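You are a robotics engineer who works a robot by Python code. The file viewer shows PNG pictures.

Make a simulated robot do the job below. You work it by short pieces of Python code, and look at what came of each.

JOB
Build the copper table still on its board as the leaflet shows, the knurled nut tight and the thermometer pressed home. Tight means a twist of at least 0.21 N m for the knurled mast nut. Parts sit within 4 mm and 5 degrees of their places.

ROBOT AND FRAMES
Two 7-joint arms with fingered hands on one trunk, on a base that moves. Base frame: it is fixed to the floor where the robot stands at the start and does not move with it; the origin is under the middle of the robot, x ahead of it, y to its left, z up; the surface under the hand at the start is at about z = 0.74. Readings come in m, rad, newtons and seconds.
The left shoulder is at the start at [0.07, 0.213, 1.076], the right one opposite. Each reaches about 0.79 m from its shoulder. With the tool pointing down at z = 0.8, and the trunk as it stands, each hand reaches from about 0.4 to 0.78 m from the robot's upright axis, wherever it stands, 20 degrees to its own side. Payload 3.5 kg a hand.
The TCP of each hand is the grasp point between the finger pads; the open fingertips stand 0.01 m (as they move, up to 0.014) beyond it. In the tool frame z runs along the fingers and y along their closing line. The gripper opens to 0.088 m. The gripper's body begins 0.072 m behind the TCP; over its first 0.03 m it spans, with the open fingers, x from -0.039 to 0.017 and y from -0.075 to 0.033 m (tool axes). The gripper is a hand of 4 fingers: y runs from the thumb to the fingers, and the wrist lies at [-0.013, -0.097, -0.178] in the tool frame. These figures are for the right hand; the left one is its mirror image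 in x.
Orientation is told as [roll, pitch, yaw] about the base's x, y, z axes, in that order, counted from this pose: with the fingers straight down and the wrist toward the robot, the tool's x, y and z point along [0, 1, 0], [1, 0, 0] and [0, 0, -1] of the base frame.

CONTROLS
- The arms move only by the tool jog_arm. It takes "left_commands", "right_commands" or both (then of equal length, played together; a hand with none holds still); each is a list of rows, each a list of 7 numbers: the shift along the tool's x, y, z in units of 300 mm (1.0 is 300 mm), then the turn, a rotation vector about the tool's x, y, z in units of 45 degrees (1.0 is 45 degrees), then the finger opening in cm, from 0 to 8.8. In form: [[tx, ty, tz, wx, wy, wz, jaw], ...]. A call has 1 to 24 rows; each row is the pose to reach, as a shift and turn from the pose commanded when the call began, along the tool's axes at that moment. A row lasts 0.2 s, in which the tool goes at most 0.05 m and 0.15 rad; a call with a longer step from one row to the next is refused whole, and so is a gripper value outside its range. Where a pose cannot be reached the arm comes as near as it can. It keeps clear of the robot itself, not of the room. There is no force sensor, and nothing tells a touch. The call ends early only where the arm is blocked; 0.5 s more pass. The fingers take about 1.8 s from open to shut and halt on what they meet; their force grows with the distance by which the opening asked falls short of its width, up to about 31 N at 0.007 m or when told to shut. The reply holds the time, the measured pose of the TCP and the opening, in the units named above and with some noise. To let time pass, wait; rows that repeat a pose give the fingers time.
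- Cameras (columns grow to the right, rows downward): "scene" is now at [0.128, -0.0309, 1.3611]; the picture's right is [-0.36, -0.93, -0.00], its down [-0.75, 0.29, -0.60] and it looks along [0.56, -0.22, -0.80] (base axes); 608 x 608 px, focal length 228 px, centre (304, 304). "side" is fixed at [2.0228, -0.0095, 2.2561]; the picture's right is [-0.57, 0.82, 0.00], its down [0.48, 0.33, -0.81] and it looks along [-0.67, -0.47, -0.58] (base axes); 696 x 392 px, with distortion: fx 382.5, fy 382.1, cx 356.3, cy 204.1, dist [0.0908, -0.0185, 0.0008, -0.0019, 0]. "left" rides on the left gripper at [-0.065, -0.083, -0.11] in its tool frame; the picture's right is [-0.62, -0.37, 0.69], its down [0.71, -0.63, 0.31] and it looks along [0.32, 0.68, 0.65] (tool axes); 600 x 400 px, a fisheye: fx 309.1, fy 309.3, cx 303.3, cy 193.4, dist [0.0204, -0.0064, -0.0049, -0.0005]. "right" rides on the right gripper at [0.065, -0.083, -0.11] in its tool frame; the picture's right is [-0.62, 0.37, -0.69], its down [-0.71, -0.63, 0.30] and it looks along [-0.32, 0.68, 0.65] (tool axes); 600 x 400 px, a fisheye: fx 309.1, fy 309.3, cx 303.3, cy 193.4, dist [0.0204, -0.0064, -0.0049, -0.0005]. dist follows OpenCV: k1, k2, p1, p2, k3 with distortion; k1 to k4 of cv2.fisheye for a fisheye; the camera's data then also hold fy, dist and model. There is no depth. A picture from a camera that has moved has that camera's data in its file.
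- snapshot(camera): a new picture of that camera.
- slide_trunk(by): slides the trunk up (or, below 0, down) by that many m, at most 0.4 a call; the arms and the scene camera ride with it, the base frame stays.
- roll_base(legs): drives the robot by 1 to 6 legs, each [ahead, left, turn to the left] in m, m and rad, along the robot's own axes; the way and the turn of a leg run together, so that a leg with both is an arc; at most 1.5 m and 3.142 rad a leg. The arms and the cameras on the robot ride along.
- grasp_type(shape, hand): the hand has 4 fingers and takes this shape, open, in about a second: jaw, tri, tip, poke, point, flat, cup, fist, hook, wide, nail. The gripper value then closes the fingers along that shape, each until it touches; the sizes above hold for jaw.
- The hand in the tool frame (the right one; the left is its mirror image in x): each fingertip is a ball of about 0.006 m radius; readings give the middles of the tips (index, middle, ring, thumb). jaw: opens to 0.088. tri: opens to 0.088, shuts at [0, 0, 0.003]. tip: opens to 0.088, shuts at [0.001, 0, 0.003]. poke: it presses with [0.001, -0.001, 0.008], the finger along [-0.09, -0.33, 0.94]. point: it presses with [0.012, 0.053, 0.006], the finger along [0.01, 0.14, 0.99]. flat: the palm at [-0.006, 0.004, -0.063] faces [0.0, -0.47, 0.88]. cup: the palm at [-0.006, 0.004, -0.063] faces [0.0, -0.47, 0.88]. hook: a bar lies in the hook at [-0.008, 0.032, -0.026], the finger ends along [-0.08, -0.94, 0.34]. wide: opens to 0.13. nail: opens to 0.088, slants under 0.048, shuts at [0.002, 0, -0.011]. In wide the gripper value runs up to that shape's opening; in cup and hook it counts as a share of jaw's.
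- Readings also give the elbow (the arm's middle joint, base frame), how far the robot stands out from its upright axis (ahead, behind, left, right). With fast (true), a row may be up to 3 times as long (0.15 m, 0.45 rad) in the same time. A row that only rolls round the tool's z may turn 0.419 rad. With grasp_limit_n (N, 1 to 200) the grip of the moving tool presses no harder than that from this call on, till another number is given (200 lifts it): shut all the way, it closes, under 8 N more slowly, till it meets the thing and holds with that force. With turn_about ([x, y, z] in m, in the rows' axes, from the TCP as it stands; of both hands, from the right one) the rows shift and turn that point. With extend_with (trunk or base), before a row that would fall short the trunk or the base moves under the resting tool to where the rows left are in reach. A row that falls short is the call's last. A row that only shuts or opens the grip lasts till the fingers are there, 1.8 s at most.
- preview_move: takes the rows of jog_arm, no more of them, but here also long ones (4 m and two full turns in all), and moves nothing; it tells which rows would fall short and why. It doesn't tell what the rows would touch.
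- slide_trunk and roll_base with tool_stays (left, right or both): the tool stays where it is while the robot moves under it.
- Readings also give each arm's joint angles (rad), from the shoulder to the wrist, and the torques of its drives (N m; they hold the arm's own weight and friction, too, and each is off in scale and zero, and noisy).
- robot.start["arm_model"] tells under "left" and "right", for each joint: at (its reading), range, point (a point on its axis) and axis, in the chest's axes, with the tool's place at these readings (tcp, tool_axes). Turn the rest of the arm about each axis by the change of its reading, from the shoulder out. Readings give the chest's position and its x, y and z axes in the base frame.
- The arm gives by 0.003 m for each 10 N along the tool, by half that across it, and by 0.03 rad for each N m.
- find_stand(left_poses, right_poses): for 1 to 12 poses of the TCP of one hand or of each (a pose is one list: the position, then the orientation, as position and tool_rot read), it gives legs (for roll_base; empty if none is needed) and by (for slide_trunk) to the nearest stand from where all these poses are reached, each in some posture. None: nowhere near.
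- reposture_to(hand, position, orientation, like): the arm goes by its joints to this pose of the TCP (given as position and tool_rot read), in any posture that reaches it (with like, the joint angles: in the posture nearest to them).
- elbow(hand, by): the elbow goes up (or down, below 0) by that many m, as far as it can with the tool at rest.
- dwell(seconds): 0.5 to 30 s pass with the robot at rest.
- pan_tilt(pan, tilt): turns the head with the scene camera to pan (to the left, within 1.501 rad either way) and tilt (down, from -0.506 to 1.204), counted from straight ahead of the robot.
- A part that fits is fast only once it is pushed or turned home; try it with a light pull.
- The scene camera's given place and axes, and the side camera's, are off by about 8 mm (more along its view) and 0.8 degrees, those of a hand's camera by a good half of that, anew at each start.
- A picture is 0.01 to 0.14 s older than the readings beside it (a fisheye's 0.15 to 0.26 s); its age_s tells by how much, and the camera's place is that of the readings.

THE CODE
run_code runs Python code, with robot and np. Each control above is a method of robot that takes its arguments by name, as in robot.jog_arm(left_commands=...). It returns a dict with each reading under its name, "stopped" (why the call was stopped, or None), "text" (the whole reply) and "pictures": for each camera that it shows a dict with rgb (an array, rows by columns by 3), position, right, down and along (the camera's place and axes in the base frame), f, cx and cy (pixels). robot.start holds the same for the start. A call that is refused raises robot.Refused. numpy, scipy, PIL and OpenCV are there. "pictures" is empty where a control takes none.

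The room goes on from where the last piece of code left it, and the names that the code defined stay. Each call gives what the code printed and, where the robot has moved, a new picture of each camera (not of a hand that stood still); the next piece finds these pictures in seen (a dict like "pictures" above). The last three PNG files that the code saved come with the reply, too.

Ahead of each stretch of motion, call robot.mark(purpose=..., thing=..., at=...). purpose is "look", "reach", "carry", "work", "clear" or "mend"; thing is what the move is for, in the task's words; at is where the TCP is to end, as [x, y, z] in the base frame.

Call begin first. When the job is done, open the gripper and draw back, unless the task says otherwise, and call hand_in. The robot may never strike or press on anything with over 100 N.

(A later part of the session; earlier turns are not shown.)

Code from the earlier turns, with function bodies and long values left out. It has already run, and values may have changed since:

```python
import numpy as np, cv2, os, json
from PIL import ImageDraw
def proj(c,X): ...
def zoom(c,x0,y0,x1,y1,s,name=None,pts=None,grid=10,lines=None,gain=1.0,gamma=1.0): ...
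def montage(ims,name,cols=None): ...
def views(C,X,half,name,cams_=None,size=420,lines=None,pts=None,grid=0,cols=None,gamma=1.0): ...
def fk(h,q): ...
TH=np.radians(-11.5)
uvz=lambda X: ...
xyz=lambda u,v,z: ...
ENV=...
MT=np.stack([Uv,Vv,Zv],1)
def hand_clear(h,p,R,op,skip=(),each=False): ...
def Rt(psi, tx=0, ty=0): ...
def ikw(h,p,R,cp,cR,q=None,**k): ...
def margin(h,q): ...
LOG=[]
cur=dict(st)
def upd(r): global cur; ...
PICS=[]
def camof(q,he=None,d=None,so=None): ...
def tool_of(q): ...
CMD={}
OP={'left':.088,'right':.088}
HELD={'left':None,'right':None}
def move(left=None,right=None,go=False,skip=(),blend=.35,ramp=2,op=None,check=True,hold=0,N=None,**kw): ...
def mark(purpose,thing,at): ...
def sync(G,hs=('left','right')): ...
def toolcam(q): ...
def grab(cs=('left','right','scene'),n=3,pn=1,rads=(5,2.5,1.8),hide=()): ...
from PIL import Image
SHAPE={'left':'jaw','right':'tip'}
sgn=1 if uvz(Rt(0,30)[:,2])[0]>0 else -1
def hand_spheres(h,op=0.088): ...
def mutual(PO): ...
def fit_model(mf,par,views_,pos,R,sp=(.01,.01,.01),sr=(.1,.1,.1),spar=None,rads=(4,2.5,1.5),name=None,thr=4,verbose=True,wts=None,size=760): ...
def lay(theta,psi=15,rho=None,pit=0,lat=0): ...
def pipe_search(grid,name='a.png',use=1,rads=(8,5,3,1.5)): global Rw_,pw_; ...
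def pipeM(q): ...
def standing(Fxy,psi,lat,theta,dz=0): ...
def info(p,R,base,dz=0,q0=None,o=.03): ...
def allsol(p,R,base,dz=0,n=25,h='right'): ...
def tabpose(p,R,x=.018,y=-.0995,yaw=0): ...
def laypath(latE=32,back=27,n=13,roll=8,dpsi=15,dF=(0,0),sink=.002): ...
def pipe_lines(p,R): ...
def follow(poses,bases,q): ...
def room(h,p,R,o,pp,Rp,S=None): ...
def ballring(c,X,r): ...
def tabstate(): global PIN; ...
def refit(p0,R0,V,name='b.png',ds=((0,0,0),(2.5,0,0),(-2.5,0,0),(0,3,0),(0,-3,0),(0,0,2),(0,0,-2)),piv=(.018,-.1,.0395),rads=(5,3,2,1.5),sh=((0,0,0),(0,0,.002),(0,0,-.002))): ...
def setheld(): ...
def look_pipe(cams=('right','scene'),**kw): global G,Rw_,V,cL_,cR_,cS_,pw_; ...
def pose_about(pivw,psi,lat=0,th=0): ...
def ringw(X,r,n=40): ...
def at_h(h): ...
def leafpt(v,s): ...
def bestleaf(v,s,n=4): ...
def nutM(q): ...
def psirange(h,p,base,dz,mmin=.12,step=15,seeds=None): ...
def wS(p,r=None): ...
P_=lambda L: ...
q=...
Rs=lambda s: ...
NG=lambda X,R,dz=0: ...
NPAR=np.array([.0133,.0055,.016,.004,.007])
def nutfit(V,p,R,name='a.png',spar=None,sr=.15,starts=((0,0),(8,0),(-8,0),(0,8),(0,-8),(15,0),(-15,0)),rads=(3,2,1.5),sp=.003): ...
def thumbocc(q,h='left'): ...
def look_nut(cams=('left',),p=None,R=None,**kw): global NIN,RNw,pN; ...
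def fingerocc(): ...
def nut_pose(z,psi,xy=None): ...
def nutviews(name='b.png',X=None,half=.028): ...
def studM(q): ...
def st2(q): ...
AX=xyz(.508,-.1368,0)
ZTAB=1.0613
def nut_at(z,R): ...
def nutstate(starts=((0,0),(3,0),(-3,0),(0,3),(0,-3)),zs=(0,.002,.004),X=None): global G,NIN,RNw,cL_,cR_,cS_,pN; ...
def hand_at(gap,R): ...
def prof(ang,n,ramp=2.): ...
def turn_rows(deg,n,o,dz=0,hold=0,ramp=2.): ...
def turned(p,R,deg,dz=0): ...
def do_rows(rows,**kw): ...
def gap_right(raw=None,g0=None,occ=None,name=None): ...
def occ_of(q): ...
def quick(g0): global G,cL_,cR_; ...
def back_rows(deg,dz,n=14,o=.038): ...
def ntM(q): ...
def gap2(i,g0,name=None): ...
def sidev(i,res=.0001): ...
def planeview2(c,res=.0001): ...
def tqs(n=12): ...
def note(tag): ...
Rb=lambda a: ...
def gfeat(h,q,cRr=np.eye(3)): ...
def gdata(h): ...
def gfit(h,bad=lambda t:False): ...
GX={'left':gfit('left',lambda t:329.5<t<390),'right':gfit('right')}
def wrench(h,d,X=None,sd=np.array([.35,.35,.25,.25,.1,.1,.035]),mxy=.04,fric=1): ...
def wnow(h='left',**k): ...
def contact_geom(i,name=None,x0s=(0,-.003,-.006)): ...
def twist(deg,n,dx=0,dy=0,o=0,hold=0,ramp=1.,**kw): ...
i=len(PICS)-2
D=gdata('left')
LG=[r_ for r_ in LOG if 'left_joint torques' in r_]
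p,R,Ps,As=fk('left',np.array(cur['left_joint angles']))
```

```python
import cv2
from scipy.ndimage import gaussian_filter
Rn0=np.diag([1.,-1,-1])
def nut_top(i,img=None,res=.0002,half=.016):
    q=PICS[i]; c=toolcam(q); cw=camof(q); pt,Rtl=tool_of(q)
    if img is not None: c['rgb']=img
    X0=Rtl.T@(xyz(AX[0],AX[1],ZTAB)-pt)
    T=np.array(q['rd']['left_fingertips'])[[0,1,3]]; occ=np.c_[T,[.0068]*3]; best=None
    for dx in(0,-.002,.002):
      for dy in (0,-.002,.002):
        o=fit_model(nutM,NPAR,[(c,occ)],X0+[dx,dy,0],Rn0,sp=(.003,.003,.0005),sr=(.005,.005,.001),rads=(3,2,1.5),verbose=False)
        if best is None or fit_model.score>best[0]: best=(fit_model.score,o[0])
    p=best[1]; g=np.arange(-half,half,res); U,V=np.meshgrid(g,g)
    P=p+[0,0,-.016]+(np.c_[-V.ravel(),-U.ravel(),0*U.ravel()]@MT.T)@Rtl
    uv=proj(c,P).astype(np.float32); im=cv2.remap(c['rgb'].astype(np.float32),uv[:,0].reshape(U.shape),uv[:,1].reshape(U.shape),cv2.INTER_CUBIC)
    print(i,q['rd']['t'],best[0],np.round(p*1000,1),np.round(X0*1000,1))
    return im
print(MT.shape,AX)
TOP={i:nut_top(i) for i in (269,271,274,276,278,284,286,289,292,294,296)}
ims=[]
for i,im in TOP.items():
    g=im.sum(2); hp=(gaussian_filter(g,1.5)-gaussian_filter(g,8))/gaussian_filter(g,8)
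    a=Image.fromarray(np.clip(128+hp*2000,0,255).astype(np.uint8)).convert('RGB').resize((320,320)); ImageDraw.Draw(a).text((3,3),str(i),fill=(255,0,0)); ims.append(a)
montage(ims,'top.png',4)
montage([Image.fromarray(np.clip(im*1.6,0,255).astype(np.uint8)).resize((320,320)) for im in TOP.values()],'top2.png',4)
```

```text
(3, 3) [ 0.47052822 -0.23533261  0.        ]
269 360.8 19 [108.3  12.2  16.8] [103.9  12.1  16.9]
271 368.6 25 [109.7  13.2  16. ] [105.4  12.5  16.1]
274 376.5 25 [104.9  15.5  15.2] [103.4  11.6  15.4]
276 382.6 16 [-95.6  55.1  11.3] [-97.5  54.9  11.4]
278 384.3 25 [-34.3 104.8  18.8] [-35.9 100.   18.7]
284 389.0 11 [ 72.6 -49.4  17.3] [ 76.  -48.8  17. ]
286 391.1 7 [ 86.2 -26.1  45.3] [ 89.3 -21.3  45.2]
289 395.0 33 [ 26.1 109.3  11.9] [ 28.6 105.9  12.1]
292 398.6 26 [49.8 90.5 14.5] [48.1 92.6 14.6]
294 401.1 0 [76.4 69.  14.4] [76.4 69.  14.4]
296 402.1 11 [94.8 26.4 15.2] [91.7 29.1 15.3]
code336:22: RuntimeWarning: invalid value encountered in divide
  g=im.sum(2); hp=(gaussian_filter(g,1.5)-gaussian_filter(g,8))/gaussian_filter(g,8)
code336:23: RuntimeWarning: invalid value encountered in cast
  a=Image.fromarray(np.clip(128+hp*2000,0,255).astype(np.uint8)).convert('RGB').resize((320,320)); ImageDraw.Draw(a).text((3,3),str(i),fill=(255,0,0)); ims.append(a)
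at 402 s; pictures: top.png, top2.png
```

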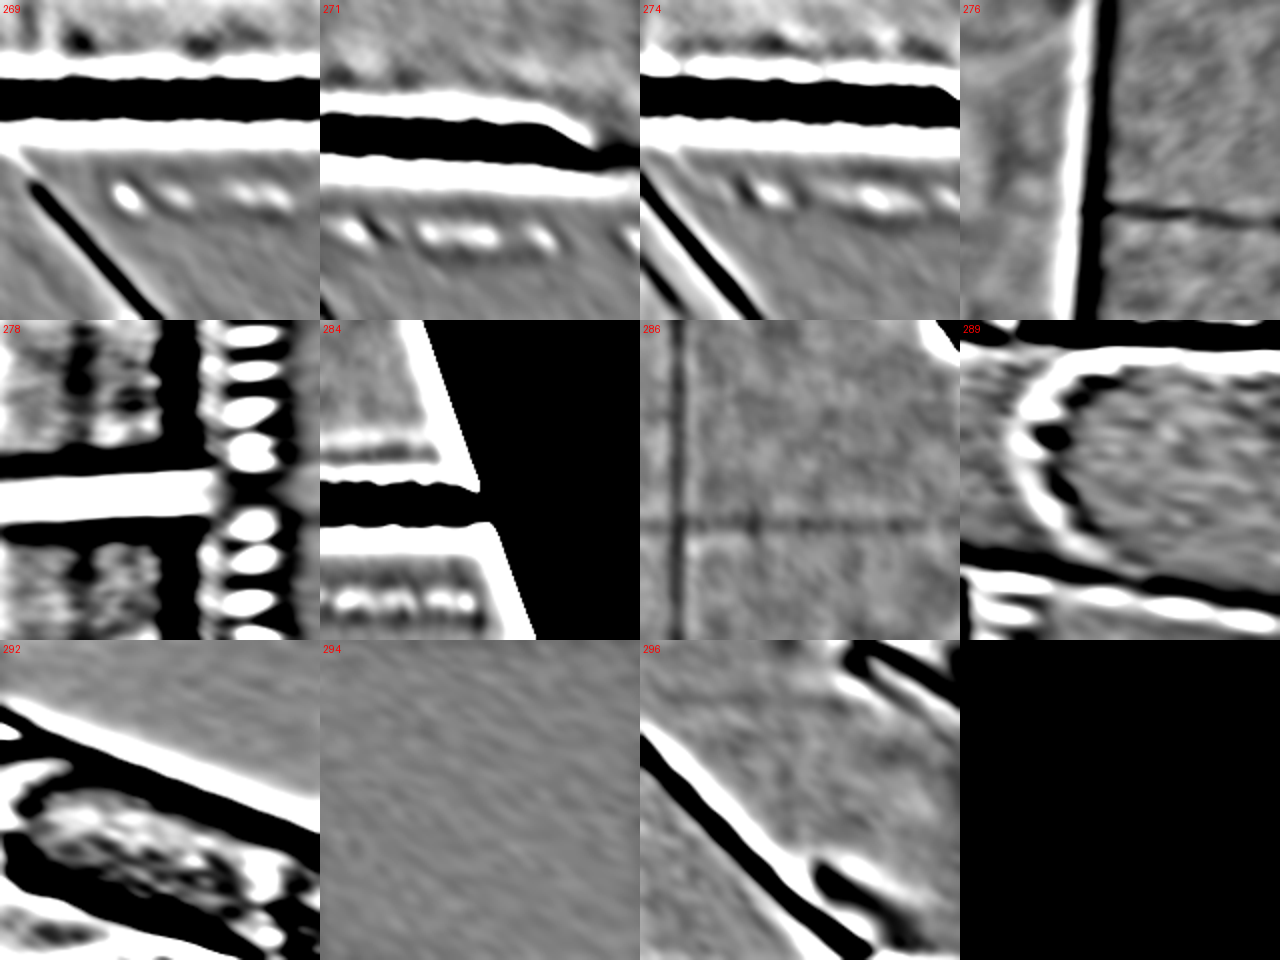

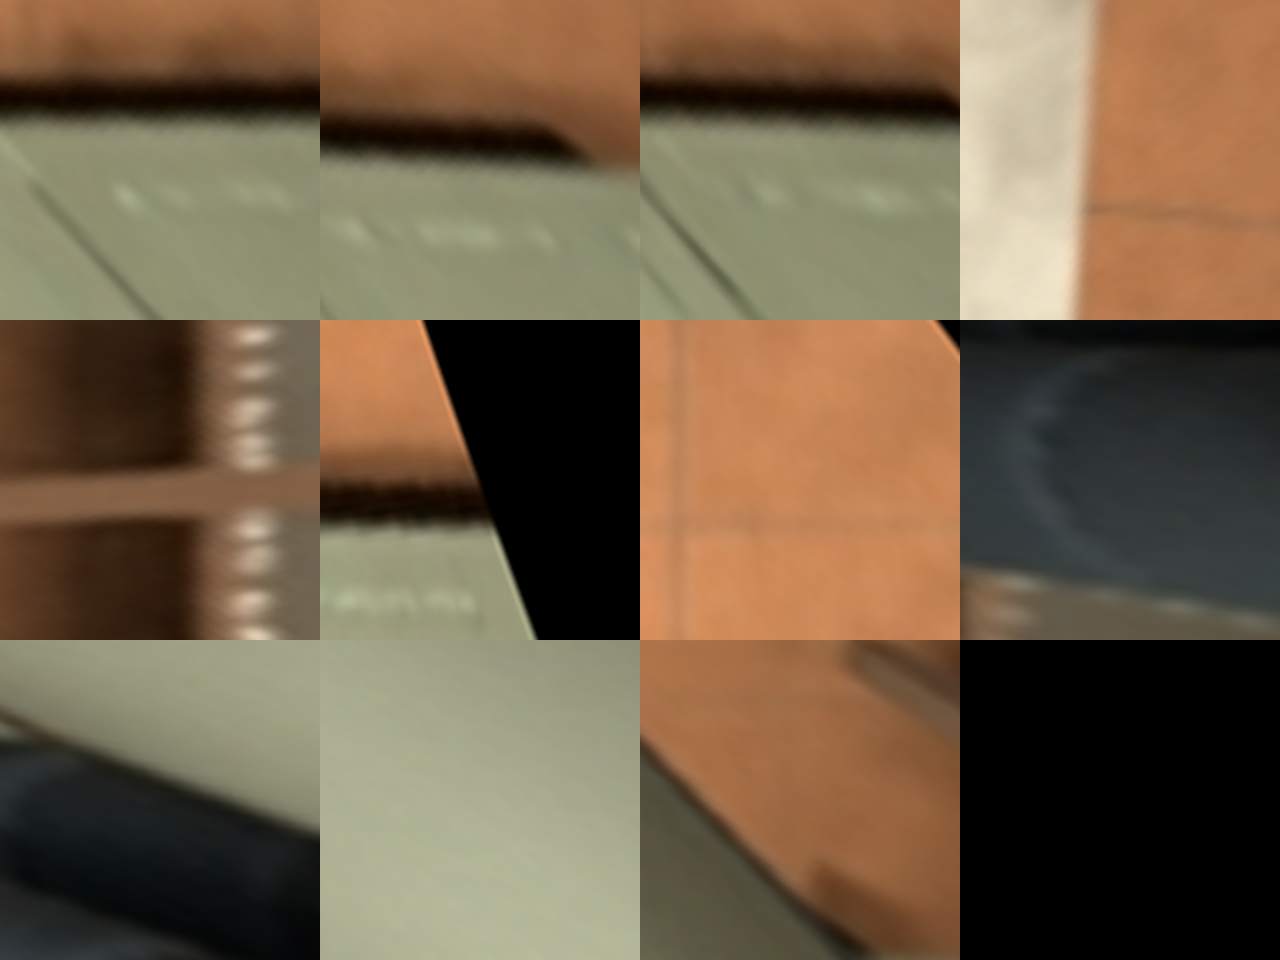

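```python
def nut_top(i,img=None,res=.0002,half=.016):
    q=PICS[i]; c=toolcam(q); cw=camof(q); pt,Rtl=tool_of(q)
    if img is not None: c['rgb']=img
    X0=Rtl.T@(AX+[0,0,ZTAB]-pt)
    T=np.array(q['rd']['left_fingertips'])[[0,1,3]]; occ=np.c_[T,[.0068]*3]; best=None
    for dx in(0,-.002,.002):
      for dy in (0,-.002,.002):
        o=fit_model(nutM,NPAR,[(c,occ)],X0+[dx,dy,0],Rn0,sp=(.003,.003,.0005),sr=(.005,.005,.001),rads=(3,2,1.5),verbose=False)
        if best is None or fit_model.score>best[0]: best=(fit_model.score,o[0])
    p=best[1]; g=np.arange(-half,half,res); U,V=np.meshgrid(g,g)
    P=p+[0,0,-.016]+(np.c_[-V.ravel(),-U.ravel(),0*U.ravel()]@MT.T)@Rtl
    uv=proj(c,P).astype(np.float32); im=cv2.remap(c['rgb'].astype(np.float32),uv[:,0].reshape(U.shape),uv[:,1].reshape(U.shape),cv2.INTER_CUBIC)
    print(i,q['rd']['t'],best[0],np.round(p*1000,1),np.round(X0*1000,1))
    return im
TOP={i:nut_top(i) for i in (269,271,274,276,278,280,284,286,289,292,294,296)}
ims=[]
for i,im in TOP.items():
    g=im.sum(2); hp=(gaussian_filter(g,1.5)-gaussian_filter(g,6))/gaussian_filter(g,6)
    a=Image.fromarray(np.clip(128+hp*2500,0,255).astype(np.uint8)).convert('RGB').resize((320,320)); ImageDraw.Draw(a).text((3,3),str(i),fill=(255,0,0)); ims.append(a)
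montage(ims,'top.png',4)
montage([Image.fromarray(np.clip(im*1.6,0,255).astype(np.uint8)).resize((320,320)) for im in TOP.values()],'top2.png',4)
```

```text
269 360.8 61 [-1.2  2.5 15.5] [-1.1  2.7 16.2]
271 368.6 58 [ 1.3  3.3 14.5] [ 0.5  2.1 15.1]
274 376.5 55 [-1.5  2.  14.2] [-1.5  1.8 14.5]
276 382.6 93 [-6.5  1.5 12.1] [-5.2  4.  10.9]
278 384.3 69 [-8.1 -2.6 17.1] [-7.8 -1.6 18. ]
280 385.9 90 [-7.9 -4.4 16.6] [-7.2 -3.  17.7]
284 389.0 107 [-16.5   2.4  12.9] [-15.6   3.3  14.6]
286 391.1 70 [-14.8  -1.   42.8] [-14.1  -0.7  44.4]
289 395.0 130 [ 1.7  2.6 11.3] [ 2.7  3.7 12.4]
292 398.6 66 [-3.5 -0.1 13.9] [-3.2  0.5 14.6]
294 401.1 67 [-2.3  1.4 13.8] [-3.1 -0.2 14.2]
296 402.1 86 [-8.6 -5.6 14.2] [-8.  -5.3 15.1]
at 402 s; pictures: top.png, top2.png
```

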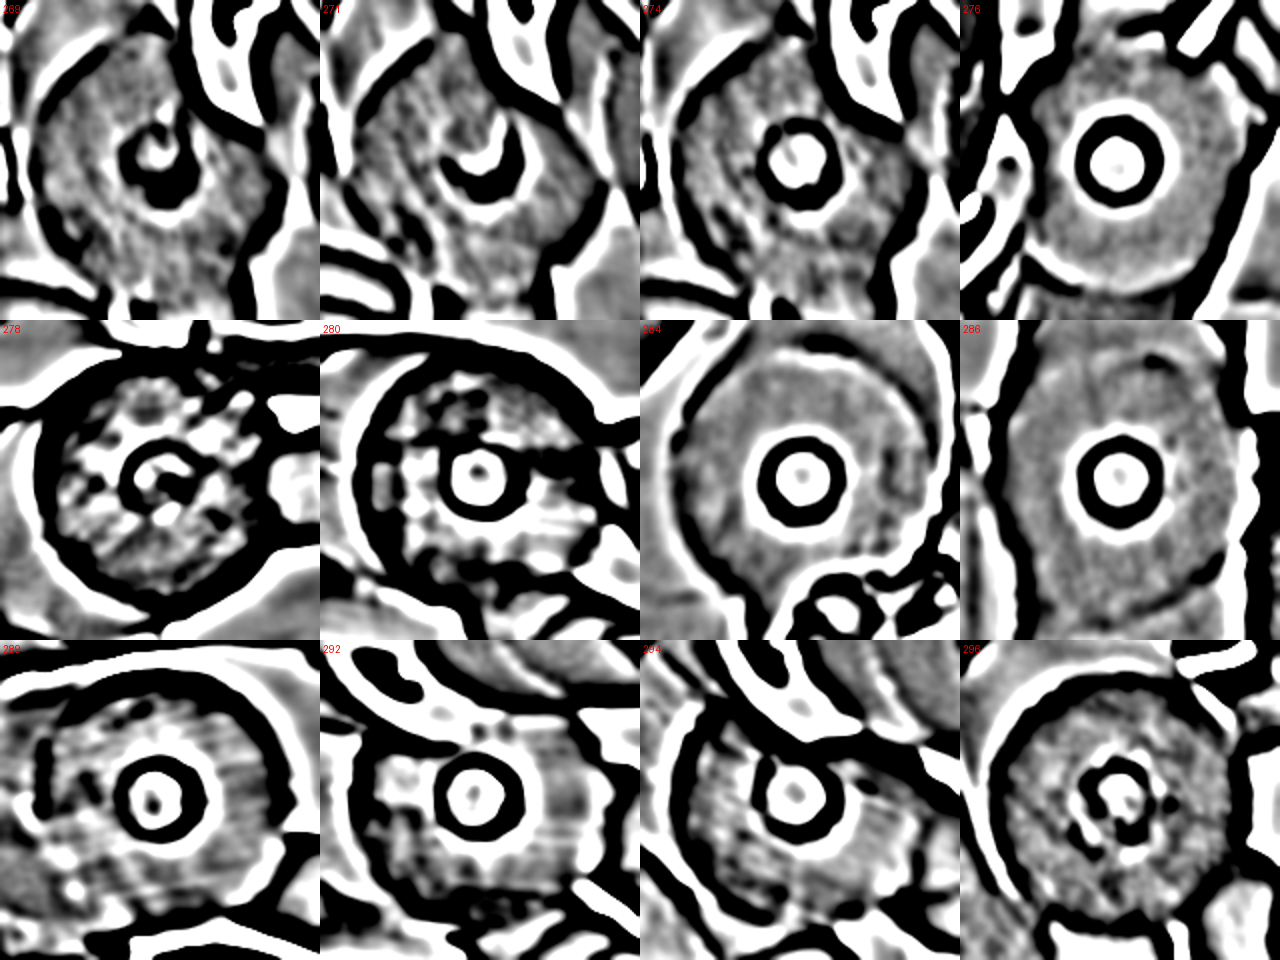

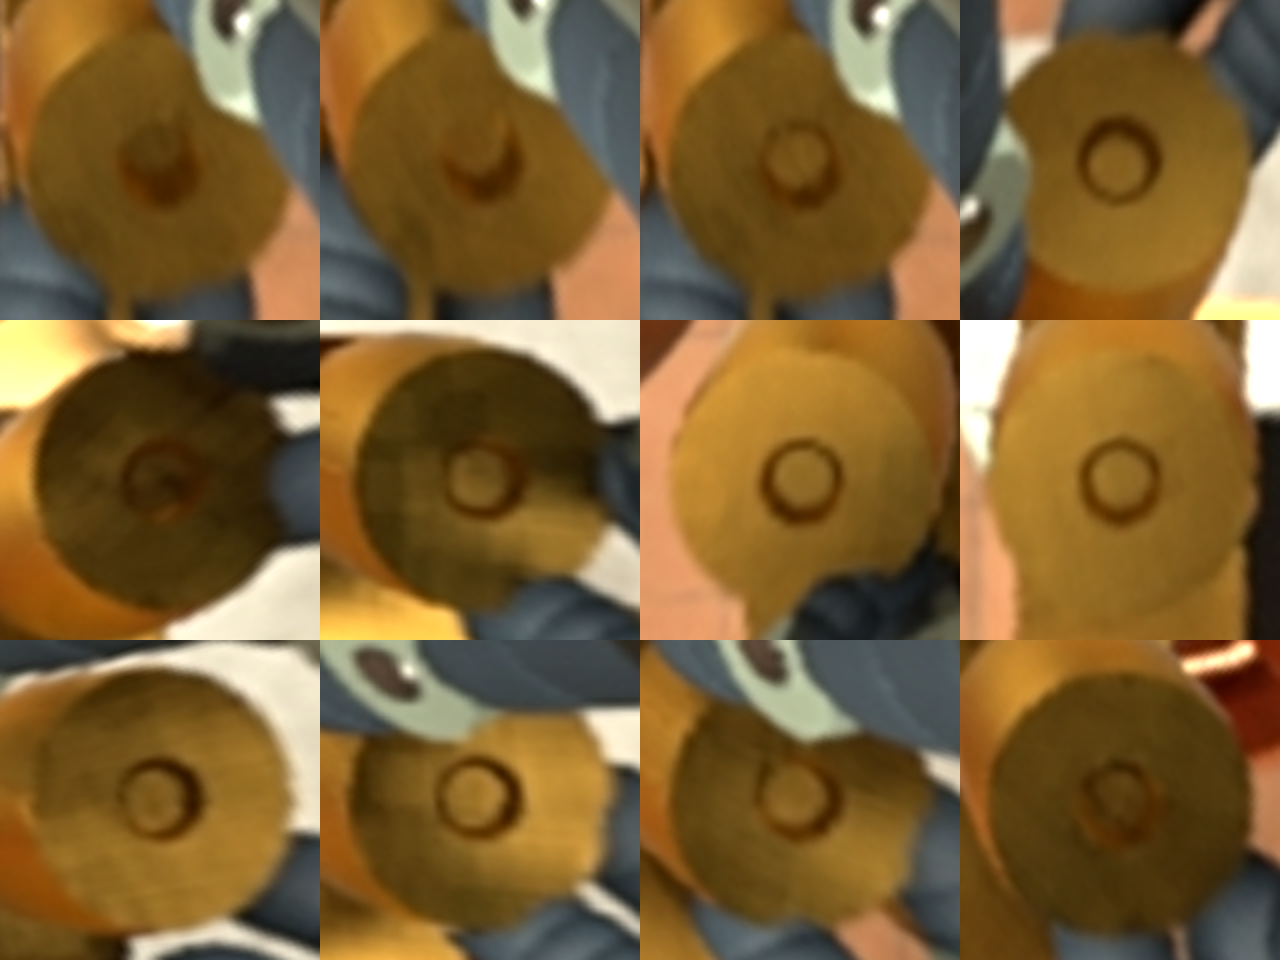

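```python
S=hand_spheres('left',.027); print(np.round(S*1000).astype(int).tolist())
ims=[]
for i in (268,277,279,281,283,285,287,290,295):
    q=PICS[i]; c=camof(q); X=np.array(q['rd']['left_position'])+[0,0,.02]
    ims+=views([c],X,.06,None,size=440,gamma=.65)
montage(ims,'v.png',3)
```

```text
[[-8, 19, -62, 8], [-8, 21, -55, 8], [-7, 23, -48, 8], [-7, 25, -41, 8], [-7, 27, -35, 7], [-6, 29, -28, 7], [-6, 28, -21, 7], [-5, 27, -15, 6], [-5, 26, -8, 6], [-5, 23, -3, 6], [-5, 20, 3, 6], [10, 19, -62, 8], [10, 21, -55, 8], [10, 23, -48, 8], [10, 25, -41, 8], [10, 27, -35, 7], [9, 29, -28, 7], [9, 28, -21, 7], [9, 27, -15, 6], [9, 26, -8, 6], [9, 23, -3, 6], [9, 20, 3, 6], [28, 19, -62, 8], [27, 20, -56, 8], [27, 22, -50, 8], [26, 23, -44, 8], [25, 25, -38, 7], [24, 26, -32, 7], [23, 18, -32, 7], [22, 11, -32, 6], [21, 3, -32, 6], [21, 0, -40, 6], [21, -4, -47, 6], [0, -14, -72, 16], [0, -17, -64, 14], [-1, -21, -55, 13], [-2, -24, -47, 11], [-2, -28, -39, 10], [-2, -27, -32, 8], [-2, -27, -26, 8], [-1, -26, -19, 7], [-1, -26, -12, 7], [0, -23, -5, 7], [0, -20, 2, 6], [24, 16, -68, 13], [24, 1, -79, 15], [24, -15, -89, 18], [24, -30, -100, 20], [10, 16, -68, 13], [10, 1, -79, 15], [10, -15, -89, 18], [10, -30, -100, 20], [-4, 16, -68, 13], [-4, 1, -79, 15], [-4, -15, -89, 18], [-4, -30, -100, 20], [13, -48, -113, 33], [13, -60, -129, 34], [13, -73, -146, 34], [13, -85, -162, 35], [13, -97, -178, 36], [-67, -87, -114, 16], [-69, -93, -119, 17], [-15, -56, -116, 9], [-28, -65, -116, 9], [-42, -74, -117, 9], [-55, -82, -117, 9], [-69, -91, -118, 9]]
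at 402 s; pictures: v.png
```

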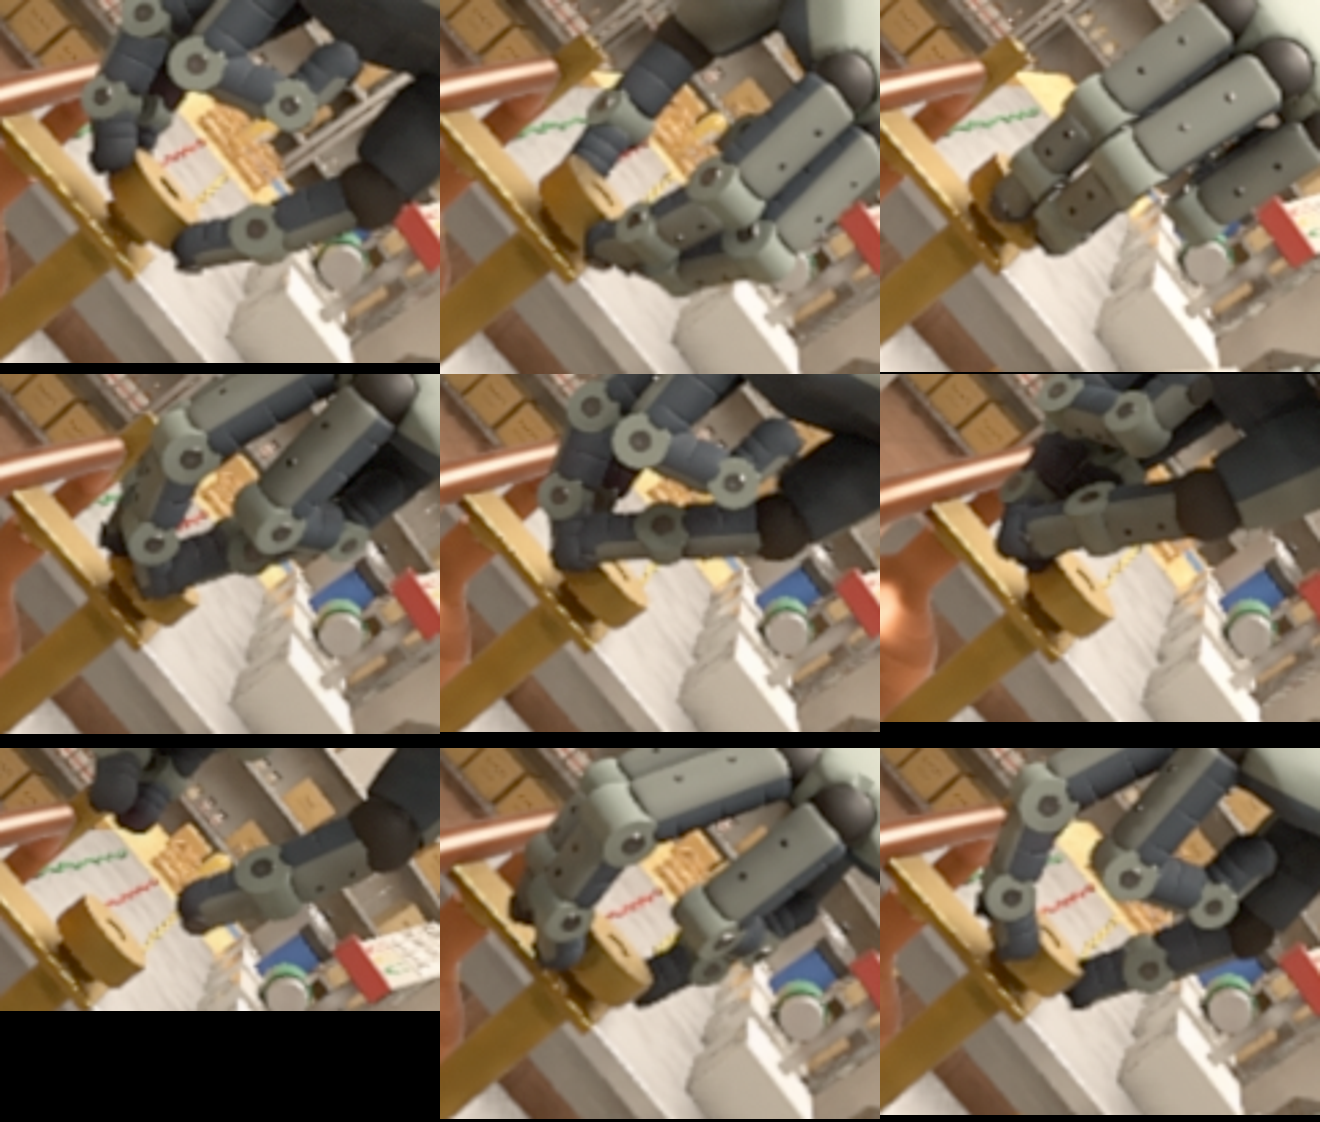

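```python
print(ENV.keys(), sgn, HELD, SHAPE, OP)
print(uvz(CMD['left'][0]),uvz(CMD['right'][0]))
```

```text
dict_keys(['table', 'board', 'mast', 'ringL', 'ringR', 'leaf', 'rack', 'thermo', 'burner', 'pot', 'basket', 'head', 'glass', 'cooler', 'coil', 'pipe']) -1 {'left': None, 'right': None} {'left': 'tri', 'right': 'tri'} {'left': 0.0, 'right': 0.05}
[ 0.50627679 -0.13523328  1.07550093] [ 0.57153335 -0.24047196  1.04473074]
at 402 s; pictures: none, as the robot has not moved
```

```python
cp=np.array(cur['chest position']); cR=np.array(cur['chest axes']).T
q=np.array(cur['right_joint angles']); PN_=AX+[0,0,ZTAB+.013]
for psi in (110,90,70,50,30,10,-10,-30):
    q,e=ikw('right',PN_,Rt(psi),cp,cR,q,it=60,center=.01)
    W,s=wrench('right',(0,q,np.zeros(7),cR,np.zeros(7),0))
    SHAPE['right']='jaw'; print(psi,'err %.4f margin %.2f'%(e,margin('right',q)),np.round(q,2),'sd',np.round(s,3),hand_clear('right',PN_,Rt(psi),.044,skip=('mast',))); SHAPE['right']='tri'
# residuals of the right-arm model on recent free readings
D=gdata('right'); seen_q=None
for d in D[-110:]:
    if seen_q is None or np.abs(d[1]-seen_q).max()>.02:
        W,s=wrench('right',d); print(d[0],np.round(d[1],2),np.round(W[:3],1),round(W[5],3))
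    seen_q=d[1]
print(np.round([wrench('right',d)[0][5] for d in D[-30:]],3))
```

```text
110 err 0.0000 margin 0.40 [ 2.07 -0.    1.07  1.18  0.46 -0.97 -1.72] sd [0.457 0.499 0.557 0.039 0.04  0.047] (np.float64(0.008828324784293814), 'pipe')
90 err 0.0000 margin 0.51 [ 2.08  0.11  1.18  1.38  0.56 -0.63 -1.45] sd [0.421 0.556 0.585 0.04  0.039 0.047] (np.float64(0.011557049866079324), 'pipe')
70 err 0.0000 margin 0.55 [ 2.09  0.15  1.25  1.54  0.67 -0.34 -1.14] sd [0.377 0.627 0.625 0.04  0.039 0.047] (np.float64(0.008881250563914915), 'pipe')
50 err 0.0000 margin 0.52 [ 2.12  0.12  1.29  1.62  0.81 -0.11 -0.78] sd [0.342 0.674 0.664 0.04  0.039 0.048] (np.float64(0.007544427150638708), 'pipe')
30 err 0.0000 margin 0.42 [ 2.16  0.02  1.31  1.63  1.    0.01 -0.4 ] sd [0.335 0.674 0.689 0.04  0.039 0.049] (np.float64(0.004479419459876747), 'pipe')
10 err 0.0000 margin 0.27 [ 2.22 -0.13  1.28  1.55  1.17 -0.01 -0.02] sd [0.356 0.638 0.703 0.039 0.04  0.049] (np.float64(0.004399999999999721), 'pipe')
-10 err 0.0000 margin 0.07 [ 2.32 -0.33  1.17  1.41  1.25 -0.19  0.3 ] sd [0.394 0.594 0.719 0.039 0.04  0.049] (np.float64(0.004399999999999721), 'pipe')
-30 err 0.0457 margin 0.02 [ 2.26 -0.33  1.23  1.35  1.45 -0.21  0.51] sd [0.418 0.545 0.721 0.039 0.04  0.048] (np.float64(0.004423088063270213), 'pipe')
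132.5 [ 1.66  0.44  0.57  1.85 -0.29  1.12  0.22] [-0.1 -0.5 -0.3] -0.029
133.6 [ 1.7   0.49  0.63  1.9  -0.21  1.12  0.22] [ 0.2  0.  -0.1] -0.034
137.4 [2.26 0.02 0.24 2.21 1.2  0.62 2.4 ] [0.  0.1 0.5] -0.046
141.7 [ 1.85 -0.06  0.12  1.84  1.12  0.69  2.43] [ 0.4  0.2 -0.1] 0.013
143.8 [ 1.72 -0.09  0.12  1.57  1.19  0.63  2.49] [-3.1  0.1  0.3] -0.01
148.0 [ 1.86 -0.13  0.13  1.98  1.27  0.65  2.68] [-0.3  0.2  0.1] 0.015
152.0 [ 2.5  -0.21 -0.72  2.24 -0.95  0.14 -0.56] [ 0.1 -0.2  0.1] -0.023
166.5 [ 2.16 -0.2   0.3   1.83  0.4   0.22  0.74] [-0.1 -0.2 -0.8] 0.007
167.8 [ 2.17 -0.21  0.31  1.86  0.41  0.24  0.76] [-0.1  0.5  1.3] -0.049
171.6 [ 2.71  0.4  -0.26  2.27 -0.22  0.13 -0.78] [0.  1.  1.7] 0.044
173.8 [ 2.57  0.42 -0.22  2.26 -0.24  0.23 -0.82] [-0.  -1.1 -1.6] -0.003
176.5 [ 2.64  0.4  -0.23  2.27 -0.22  0.18 -0.78] [-0.2  1.8 -0.6] -0.019
180.8 [ 2.44  0.29 -0.1   2.01 -0.15  0.03 -0.62] [-0.1 -0.9 -1.2] -0.005
182.3 [ 2.35  0.3  -0.09  1.98 -0.16  0.1  -0.63] [-0.  -1.3 -1.6] 0.038
185.3 [ 2.4   0.3  -0.09  1.99 -0.16  0.06 -0.62] [-0.1 -0.8 -2.9] -0.006
186.6 [ 2.37  0.26 -0.07  1.88 -0.12 -0.14 -0.55] [ 0.2 -1.1 -2.5] 0.066
190.1 [ 2.65 -0.13  0.35  1.92  0.03 -0.31  0.01] [-0.1 -2.5 -4. ] -0.038
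191.8 [ 2.61 -0.15  0.35  1.92  0.04 -0.27  0.01] [ 0.4 -1.5  0.8] 0.011
196.9 [ 2.96  0.77  0.53  2.06  0.61 -0.49 -0.88] [ 0.2 -0.1  0.3] -0.005
232.0 [ 1.9   0.    0.69  0.97  0.56 -0.19 -0.28] [0.1 0.6 1.1] -0.034
235.4 [ 1.82 -0.    0.67  0.94  0.52 -0.14 -0.27] [-0.1 -0.4 -0.3] -0.005
239.0 [ 1.84  0.    0.67  0.95  0.53 -0.16 -0.27] [ 0.5  0.6 -0.6] -0.04
240.5 [ 1.89  0.03  0.73  1.07  0.58 -0.01 -0.26] [ 0.1  1.  -0.3] -0.017
241.6 [ 1.88 -0.02  0.7   1.02  0.63 -0.02 -0.26] [-0.   0.3 -1.3] 0.013
246.4 [ 2.73 -0.04  1.26  1.72  1.17 -0.38  0.26] [-0.   0.3 -0.9] -0.032
248.6 [ 2.77 -0.15  1.22  1.65  1.21 -0.44  0.14] [ 0.1  0.2 -0.8] -0.01
252.3 [ 2.62  0.68  1.37  2.11  0.98 -0.32  0.38] [ 0.8 -0.4 -1.2] -0.005
258.0 [ 2.2   1.24  0.87  1.34  0.77 -0.74 -1.04] [ 0.9  0.7 -1. ] 0.027
262.3 [ 2.1   0.79  0.83  2.19  0.98  0.8  -0.63] [-0.5  0.3 -0.4] -0.017
264.6 [ 2.01  0.48  0.74  2.17  1.27  0.98 -0.24] [-0.5 -0.4 -1.2] 0.036
267.9 [ 2.    0.48  0.71  2.05  0.95  0.55 -0.86] [ 0.3 -2.  -2.3] 0.124
271.1 [ 2.28  0.59  0.79  2.04  1.05  0.26 -1.  ] [ 0.4 -1.6 -1.4] 0.054
276.1 [ 1.82  0.79  0.97  1.19  1.16 -0.68  1.09] [0.3 0.5 0.6] -0.006
277.2 [ 1.78  0.76  0.99  1.18  1.12 -0.67  1.12] [0.4 0.5 0.3] -0.015
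280.4 [ 1.72  0.72  1.01  1.18  1.07 -0.63  1.18] [0.6 0.1 0.5] -0.028
282.2 [ 1.74  0.95  1.12  1.41  0.93 -0.53  1.19] [-0.4 -0.9 -0.9] 0.0
284.2 [ 1.57  1.18  1.23  1.58  0.6  -0.51  1.28] [-0.1 -0.7  0.5] -0.015
289.4 [ 2.18  0.56  1.55  1.58  1.14 -0.18  2.4 ] [-0.2 -1.5 -1. ] 0.058
294.3 [ 2.1   0.61  1.52  1.71  1.08 -0.07  2.45] [-0.3 -1.2 -0. ] 0.029
296.2 [2.16 0.53 1.46 1.79 1.15 0.12 2.5 ] [-0.1 -1.7 -1. ] 0.027
298.1 [2.13 0.58 1.49 1.76 1.1  0.03 2.49] [-0.1 -1.7 -1. ] 0.027
300.8 [2.09 0.6  1.48 1.8  1.06 0.06 2.5 ] [ 0.6 -1.2  0.5] 0.022
305.4 [2.17 0.75 1.55 2.09 1.17 0.04 2.67] [0.2 0.5 0.1] 0.014
311.0 [ 2.43  0.76  1.18  1.62  1.17 -0.32 -0.57] [-0.3  1.   1.2] -0.057
326.7 [ 1.86  0.48  1.15  1.4   0.28 -0.73 -1.69] [-0.   0.5  0.8] 0.015
391.1 [ 1.86  0.48  1.15  1.4   0.28 -0.73 -1.68] [0.  0.  0.1] 0.005
[ 0.054  0.015  0.004  0.005  0.051  0.008  0.013  0.018  0.006  0.009
  0.004  0.004  0.024 -0.     0.004  0.003  0.043 -0.038 -0.06   0.002
 -0.026  0.005 -0.008  0.006  0.012  0.017  0.019 -0.     0.046 -0.048]
at 402 s; pictures: none, as the robot has not moved
```

```python
pL,RL=CMD['left']; PLpark=xyz(.505,.068,1.08); RLpark=Rt(-95)
WL=[(pL+[0,0,.004],RL,.02,.12),(pL+[0,0,.034],RL,.032,.4),(xyz(.525,-.05,1.145),Rt(-145),.035),(xyz(.515,.045,1.125),Rt(-105),.035),(PLpark,RLpark,.035,.6)]
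PO=move(left=WL,skip=('mast',)); print(mutual(PO))
for p,R,o in PO['left']: print(np.round(uvz(p),3),round(o,3),hand_clear('left',p,R,o,skip=('mast',)))
```

```text
left 18 rows; hand (0.005, 'pipe', 0) arm (0.165, 'pipe', 2) held (9.0,) ikerr 0.0000 margin 0.12 [ 2.55  0.64  0.02  1.47 -0.19 -1.25 -1.78]
preview: every row is in reach
[0.077 0.077 0.076 0.078 0.085 0.104 0.122 0.135 0.149 0.163 0.176 0.19
 0.206 0.222 0.232 0.239 0.243 0.245]
[ 0.506 -0.135  1.076] 0.002 (np.float64(0.005146897699618741), 'pipe')
[ 0.506 -0.135  1.077] 0.008 (np.float64(0.006282778110286996), 'pipe')
[ 0.506 -0.135  1.08 ] 0.017 (np.float64(0.008895817280627277), 'pipe')
[ 0.506 -0.135  1.093] 0.025 (np.float64(0.022548710769414233), 'pipe')
[ 0.507 -0.131  1.11 ] 0.032 (np.float64(0.037917350247154445), 'pipe')
[ 0.511 -0.114  1.118] 0.033 (np.float64(0.04494847018522795), 'pipe')
[ 0.515 -0.096  1.126] 0.033 (np.float64(0.051586641181936066), 'pipe')
[ 0.519 -0.077  1.134] 0.034 (np.float64(0.058479195383899236), 'pipe')
[ 0.523 -0.059  1.141] 0.035 (np.float64(0.06217457401744365), 'pipe')
[ 0.524 -0.04   1.143] 0.035 (np.float64(0.05962151377987238), 'pipe')
[ 0.522 -0.021  1.139] 0.035 (np.float64(0.05459425526187381), 'pipe')
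[ 0.52  -0.002  1.135] 0.035 (np.float64(0.053607647978739695), 'pipe')
[0.518 0.017 1.131] 0.035 (np.float64(0.05716527613567191), 'pipe')
[0.516 0.036 1.127] 0.035 (np.float64(0.06463470079548223), 'pipe')
[0.512 0.051 1.113] 0.035 (np.float64(0.06780314854602637), 'pipe')
[0.508 0.06  1.095] 0.035 (np.float64(0.06697687073960192), 'pipe')
[0.506 0.066 1.084] 0.035 (np.float64(0.06883430182836163), 'pipe')
[0.505 0.068 1.08 ] 0.035 (np.float64(0.0696691007626266), 'pipe')
at 402 s; pictures: scene, side
```

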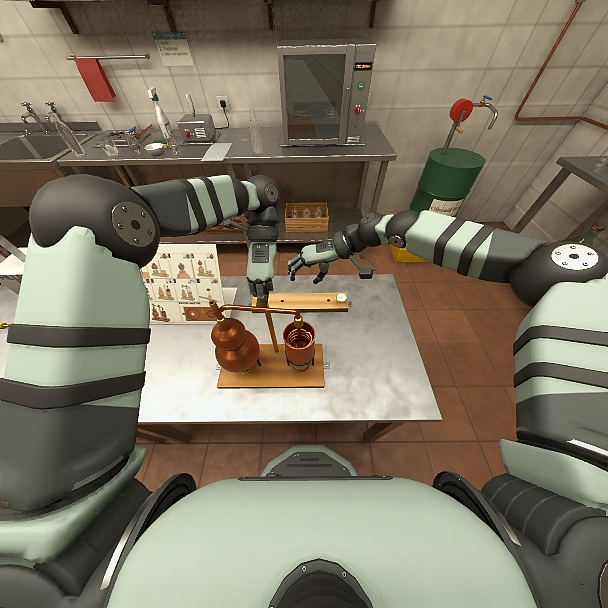

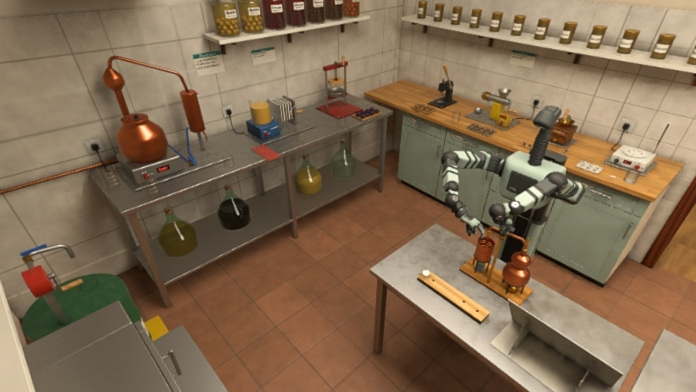

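```python
WL=[(pL+[0,0,.014],RL,.014,.25),(pL+[0,0,.036],RL,.028,.5),(xyz(.525,-.05,1.145),Rt(-145),.035),(xyz(.515,.045,1.125),Rt(-105),.035),(PLpark,RLpark,.035,.6)]
mark('mend','knurled nut',PLpark)
r=move(left=WL,skip=('mast',),go=True,ramp=1.5)
PR0=AX+[0,0,ZTAB+.013]
mark('reach','knurled nut',PR0)
r=upd(robot.grasp_type(shape='jaw',hand='right')); SHAPE['right']='jaw'; OP['right']=.088
print(r['right_gripper_width'],r['right_fingertips'],r['t'])
G=grab(); sync(G)
```

```text
left 16 rows; hand (0.008, 'pipe', 0) arm (0.168, 'pipe', 0) held (9.0,) ikerr 0.0000 margin 0.12 [ 2.55  0.64  0.03  1.47 -0.16 -1.25 -1.79]
left at [0.505 0.068 1.08 ] read-cmd mm [-0.9 -3.4  2.4] mrad [ 3. -2. -3.] w 0.0345 t 406.3
NOTE ["left joints allow a turn about the tool's z of: [2.094, -5.76]"]
0.0812 [[0.005, 0.0485, 0.0027], [-0.0096, 0.049, 0.0033], [-0.0232, 0.0433, 0.0018], [-0.0004, -0.0502, 0.0018]] 407.2
[(127, 0.08), (137, 0.1), (195, 0.1)]
{'left': [-0.3, 0.4, -0.4, 0.2, 1.4, 0.2], 'right': [1.0, 1.5, -1.2, -0.4, -1.6, 0.1], 'scene': [-0.0, -0.1, 0.1, -0.1, -0.1, 0.3]}
sync left [ 0.2 -3.1  1.1] [ 2. -3. -3.]
sync right [0.4 1.8 0.6] [-3.  3. -1.]
at 409 s; pictures: scene, right, left, side
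```

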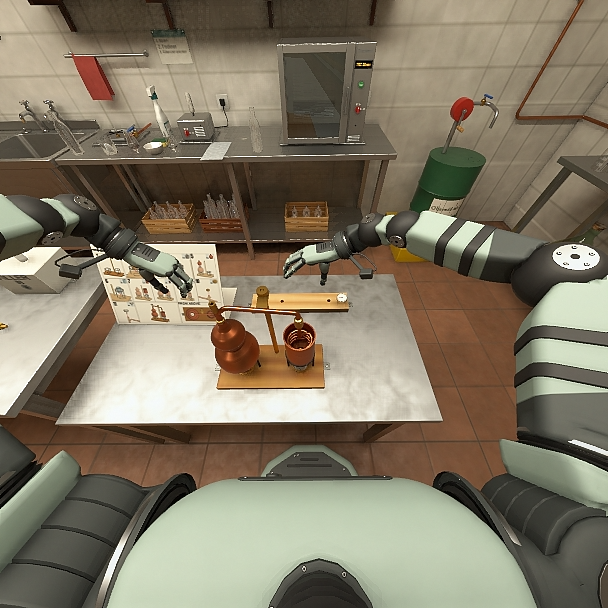

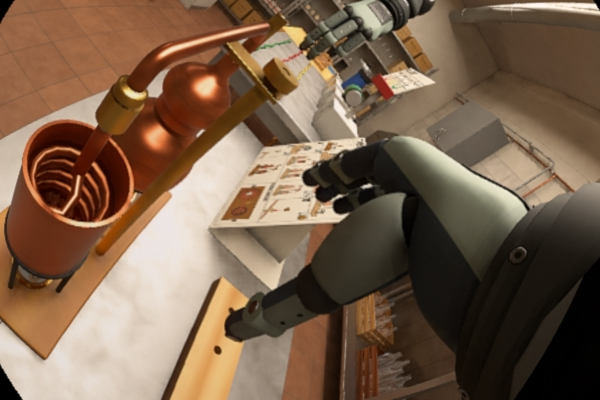

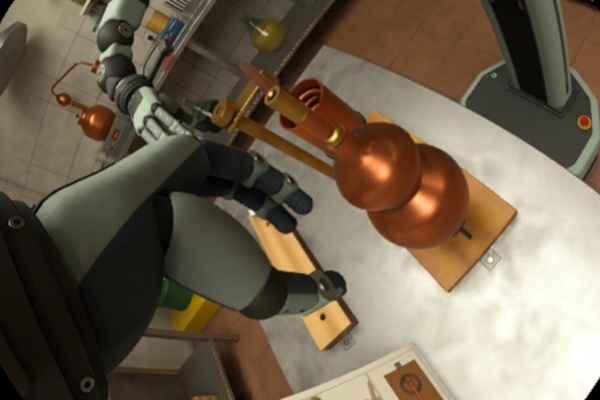

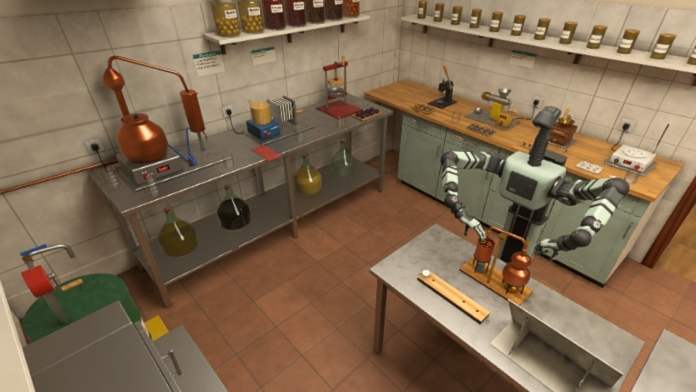

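```python
RN=Rt(100); NT=np.array([-.002,.001,.013]); PN0=AX+[0,0,ZTAB]-RN@NT; print(uvz(PN0))
WR=[(xyz(.545,-.195,1.105),Rt(96,-8),.058),(PN0+[0,0,.036],RN,.042,.8),(PN0,RN,.042,.4)]
PO=move(right=WR,skip=('mast',)); print(mutual(PO))
NSw=np.array([np.r_[AX[:2]+.008*np.array([np.cos(t),np.sin(t)]),ZTAB+.0107,.0058] for t in np.linspace(0,6.28,12)])
for p,R,o in PO['right']:
    S=hand_spheres('right',o+.005); a=p+S[:,:3]@R.T; d=(np.linalg.norm(a[:,None]-NSw[None,:,:3],axis=2)-S[:,3:]-NSw[:,3]).min()
    print(np.round(uvz(p),3),round(o,3),hand_clear('right',p,R,o,skip=('mast',)),round(d,4))
montage(views([camof(G['right']),camof(G['left'])],AX+[0,0,ZTAB+.01],.04,None,size=600,gamma=.75),'v.png')
```

```text
[ 0.50620403 -0.1381321   1.0743    ]
right 9 rows; hand (0.009, 'pipe', 8) arm (0.172, 'pipe', 8) held (9.0,) ikerr 0.0000 margin 0.47 [ 2.1   0.07  1.12  1.32  0.48 -0.79 -1.56]
preview: every row is in reach
[0.219 0.21  0.196 0.18  0.151 0.126 0.123 0.123 0.123]
[ 0.57  -0.235  1.05 ] 0.086 (np.float64(0.052807724540804284), 'pipe') 0.056
[ 0.564 -0.226  1.063] 0.079 (np.float64(0.044333067667277314), 'pipe') 0.0458
[ 0.555 -0.211  1.083] 0.069 (np.float64(0.03781309313605876), 'pipe') 0.0343
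[ 0.543 -0.193  1.103] 0.058 (np.float64(0.039785363827143996), 'pipe') 0.0292
[ 0.524 -0.164  1.108] 0.049 (np.float64(0.03911436542983893), 'pipe') 0.0232
[ 0.508 -0.14   1.106] 0.043 (np.float64(0.03603202072475913), 'pipe') 0.0244
[ 0.506 -0.138  1.089] 0.042 (np.float64(0.020902171844299287), 'pipe') 0.0139
[ 0.506 -0.138  1.078] 0.042 (np.float64(0.01133807117964399), 'pipe') 0.0098
[ 0.506 -0.138  1.074] 0.042 (np.float64(0.00866752260027056), 'pipe') 0.0096
at 411 s; pictures: scene, side, v.png
```

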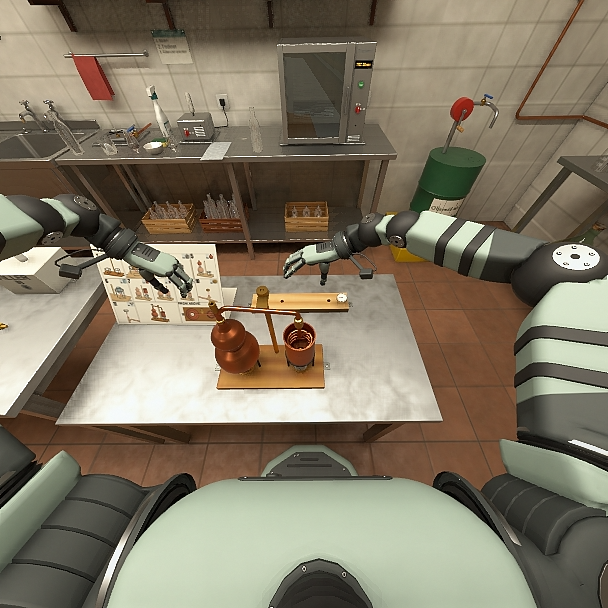

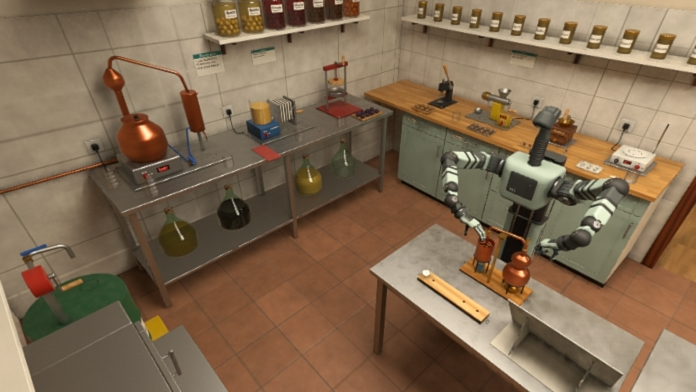

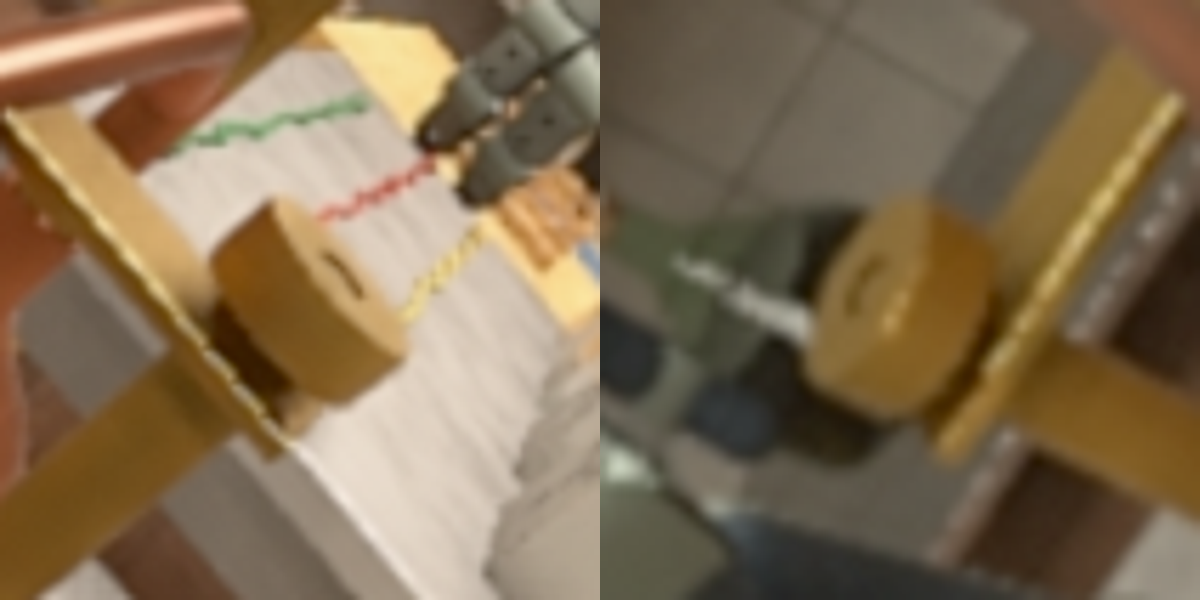

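```python
mark('reach','knurled nut',PN0)
r=move(right=WR,skip=('mast',),go=True,hold=2,N=10)
G=grab(); sync(G,('right',)); wnow('right')
def nut_in_tool(q,name=None,X0=None):
    h=q['cam']; c=toolcam(q); pt,Rtl=tool_of(q); X0=Rtl.T@(AX+[0,0,ZTAB]-pt) if X0 is None else X0
    T=np.array(q['rd'][h+'_fingertips']); S=hand_spheres(h,q['rd'][h+'_gripper_width']+.003); occ=np.r_[S[33:41],[np.r_[T[3],.0068]]]; best=None
    for dx in(0,-.002,.002):
      for dy in (0,-.002,.002):
        o=fit_model(nutM,NPAR,[(c,occ)],X0+[dx,dy,0],Rn0,sp=(.003,.003,.001),sr=(.005,.005,.001),rads=(3,2,1.5),verbose=False)
        if best is None or fit_model.score>best[0]: best=(fit_model.score,o[0])
    p=best[1]
    if name: fit_model(nutM,NPAR,[(c,occ)],p,Rn0,sp=(.003,.003,.001),sr=(.005,.005,.001),rads=(1.5,),name=name,verbose=False)
    L=T-p; print('score',best[0],'nut base in tool',np.round(p*1000,1),'prior',np.round(X0*1000,1),'| tips r',np.round(np.hypot(L[:,0],L[:,1])*1000,1),'lead',np.round(np.degrees(np.r_[np.arctan2(-L[:3,0],L[:3,1]),np.arctan2(L[3,0],-L[3,1])])),'height',np.round(-L[:,2]*1000,1),'tips',np.round(T*1000,1).tolist())
    return p
nt=nut_in_tool(G['right'],'cg.png')
montage(views([camof(G['left'])],AX+[0,0,ZTAB+.015],.045,None,size=700,gamma=.7),'v.png')
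```

```text
right 12 rows; hand (0.009, 'pipe', 9) arm (0.172, 'pipe', 10) held (9.0,) ikerr 0.0000 margin 0.47 [ 2.1   0.07  1.11  1.32  0.48 -0.79 -1.56]
right at [ 0.5062 -0.1381  1.0743] read-cmd mm [-1.6  1.4  0.9] mrad [-1. -1.  1.] w 0.0421 t 414.8
NOTE ["right joints allow a turn about the tool's z of: [1.92, -0.873]"]
[(127, 0.08), (182, 0.09), (182, 0.1)]
{'left': [-0.2, 0.5, -0.5, 0.2, 1.3, 0.2], 'right': [1.1, 0.4, 0.1, 0.0, -0.4, -0.6], 'scene': [-0.1, -0.1, 0.2, 0.0, -0.1, 0.3]}
sync right [-0.5  0.9  1.5] [-2. -1.  0.]
  wrench F [-0.1 -0.2 -0.2] M [-0.003  0.     0.005] [16.0, 2.79, 5.47, -3.24, -0.81, -0.04, 0.07] [[0.0057, 0.0262, 0.0023], [-0.0089, 0.0276, 0.0032], [-0.0002, -0.0271, 0.0014]]
score 80 nut base in tool [-1.4 -1.  12.2] prior [-2.3  0.  14.5] | tips r [28.1 29.6 36.  26.1] lead [-15.  15.  37.   3.] height [ 9.9  9.  12.1 10.8] tips [[5.7, 26.2, 2.3], [-8.9, 27.6, 3.2], [-23.1, 27.8, 0.1], [-0.2, -27.1, 1.4]]
at 415 s; pictures: scene, right, side, cg.png, v.png
```

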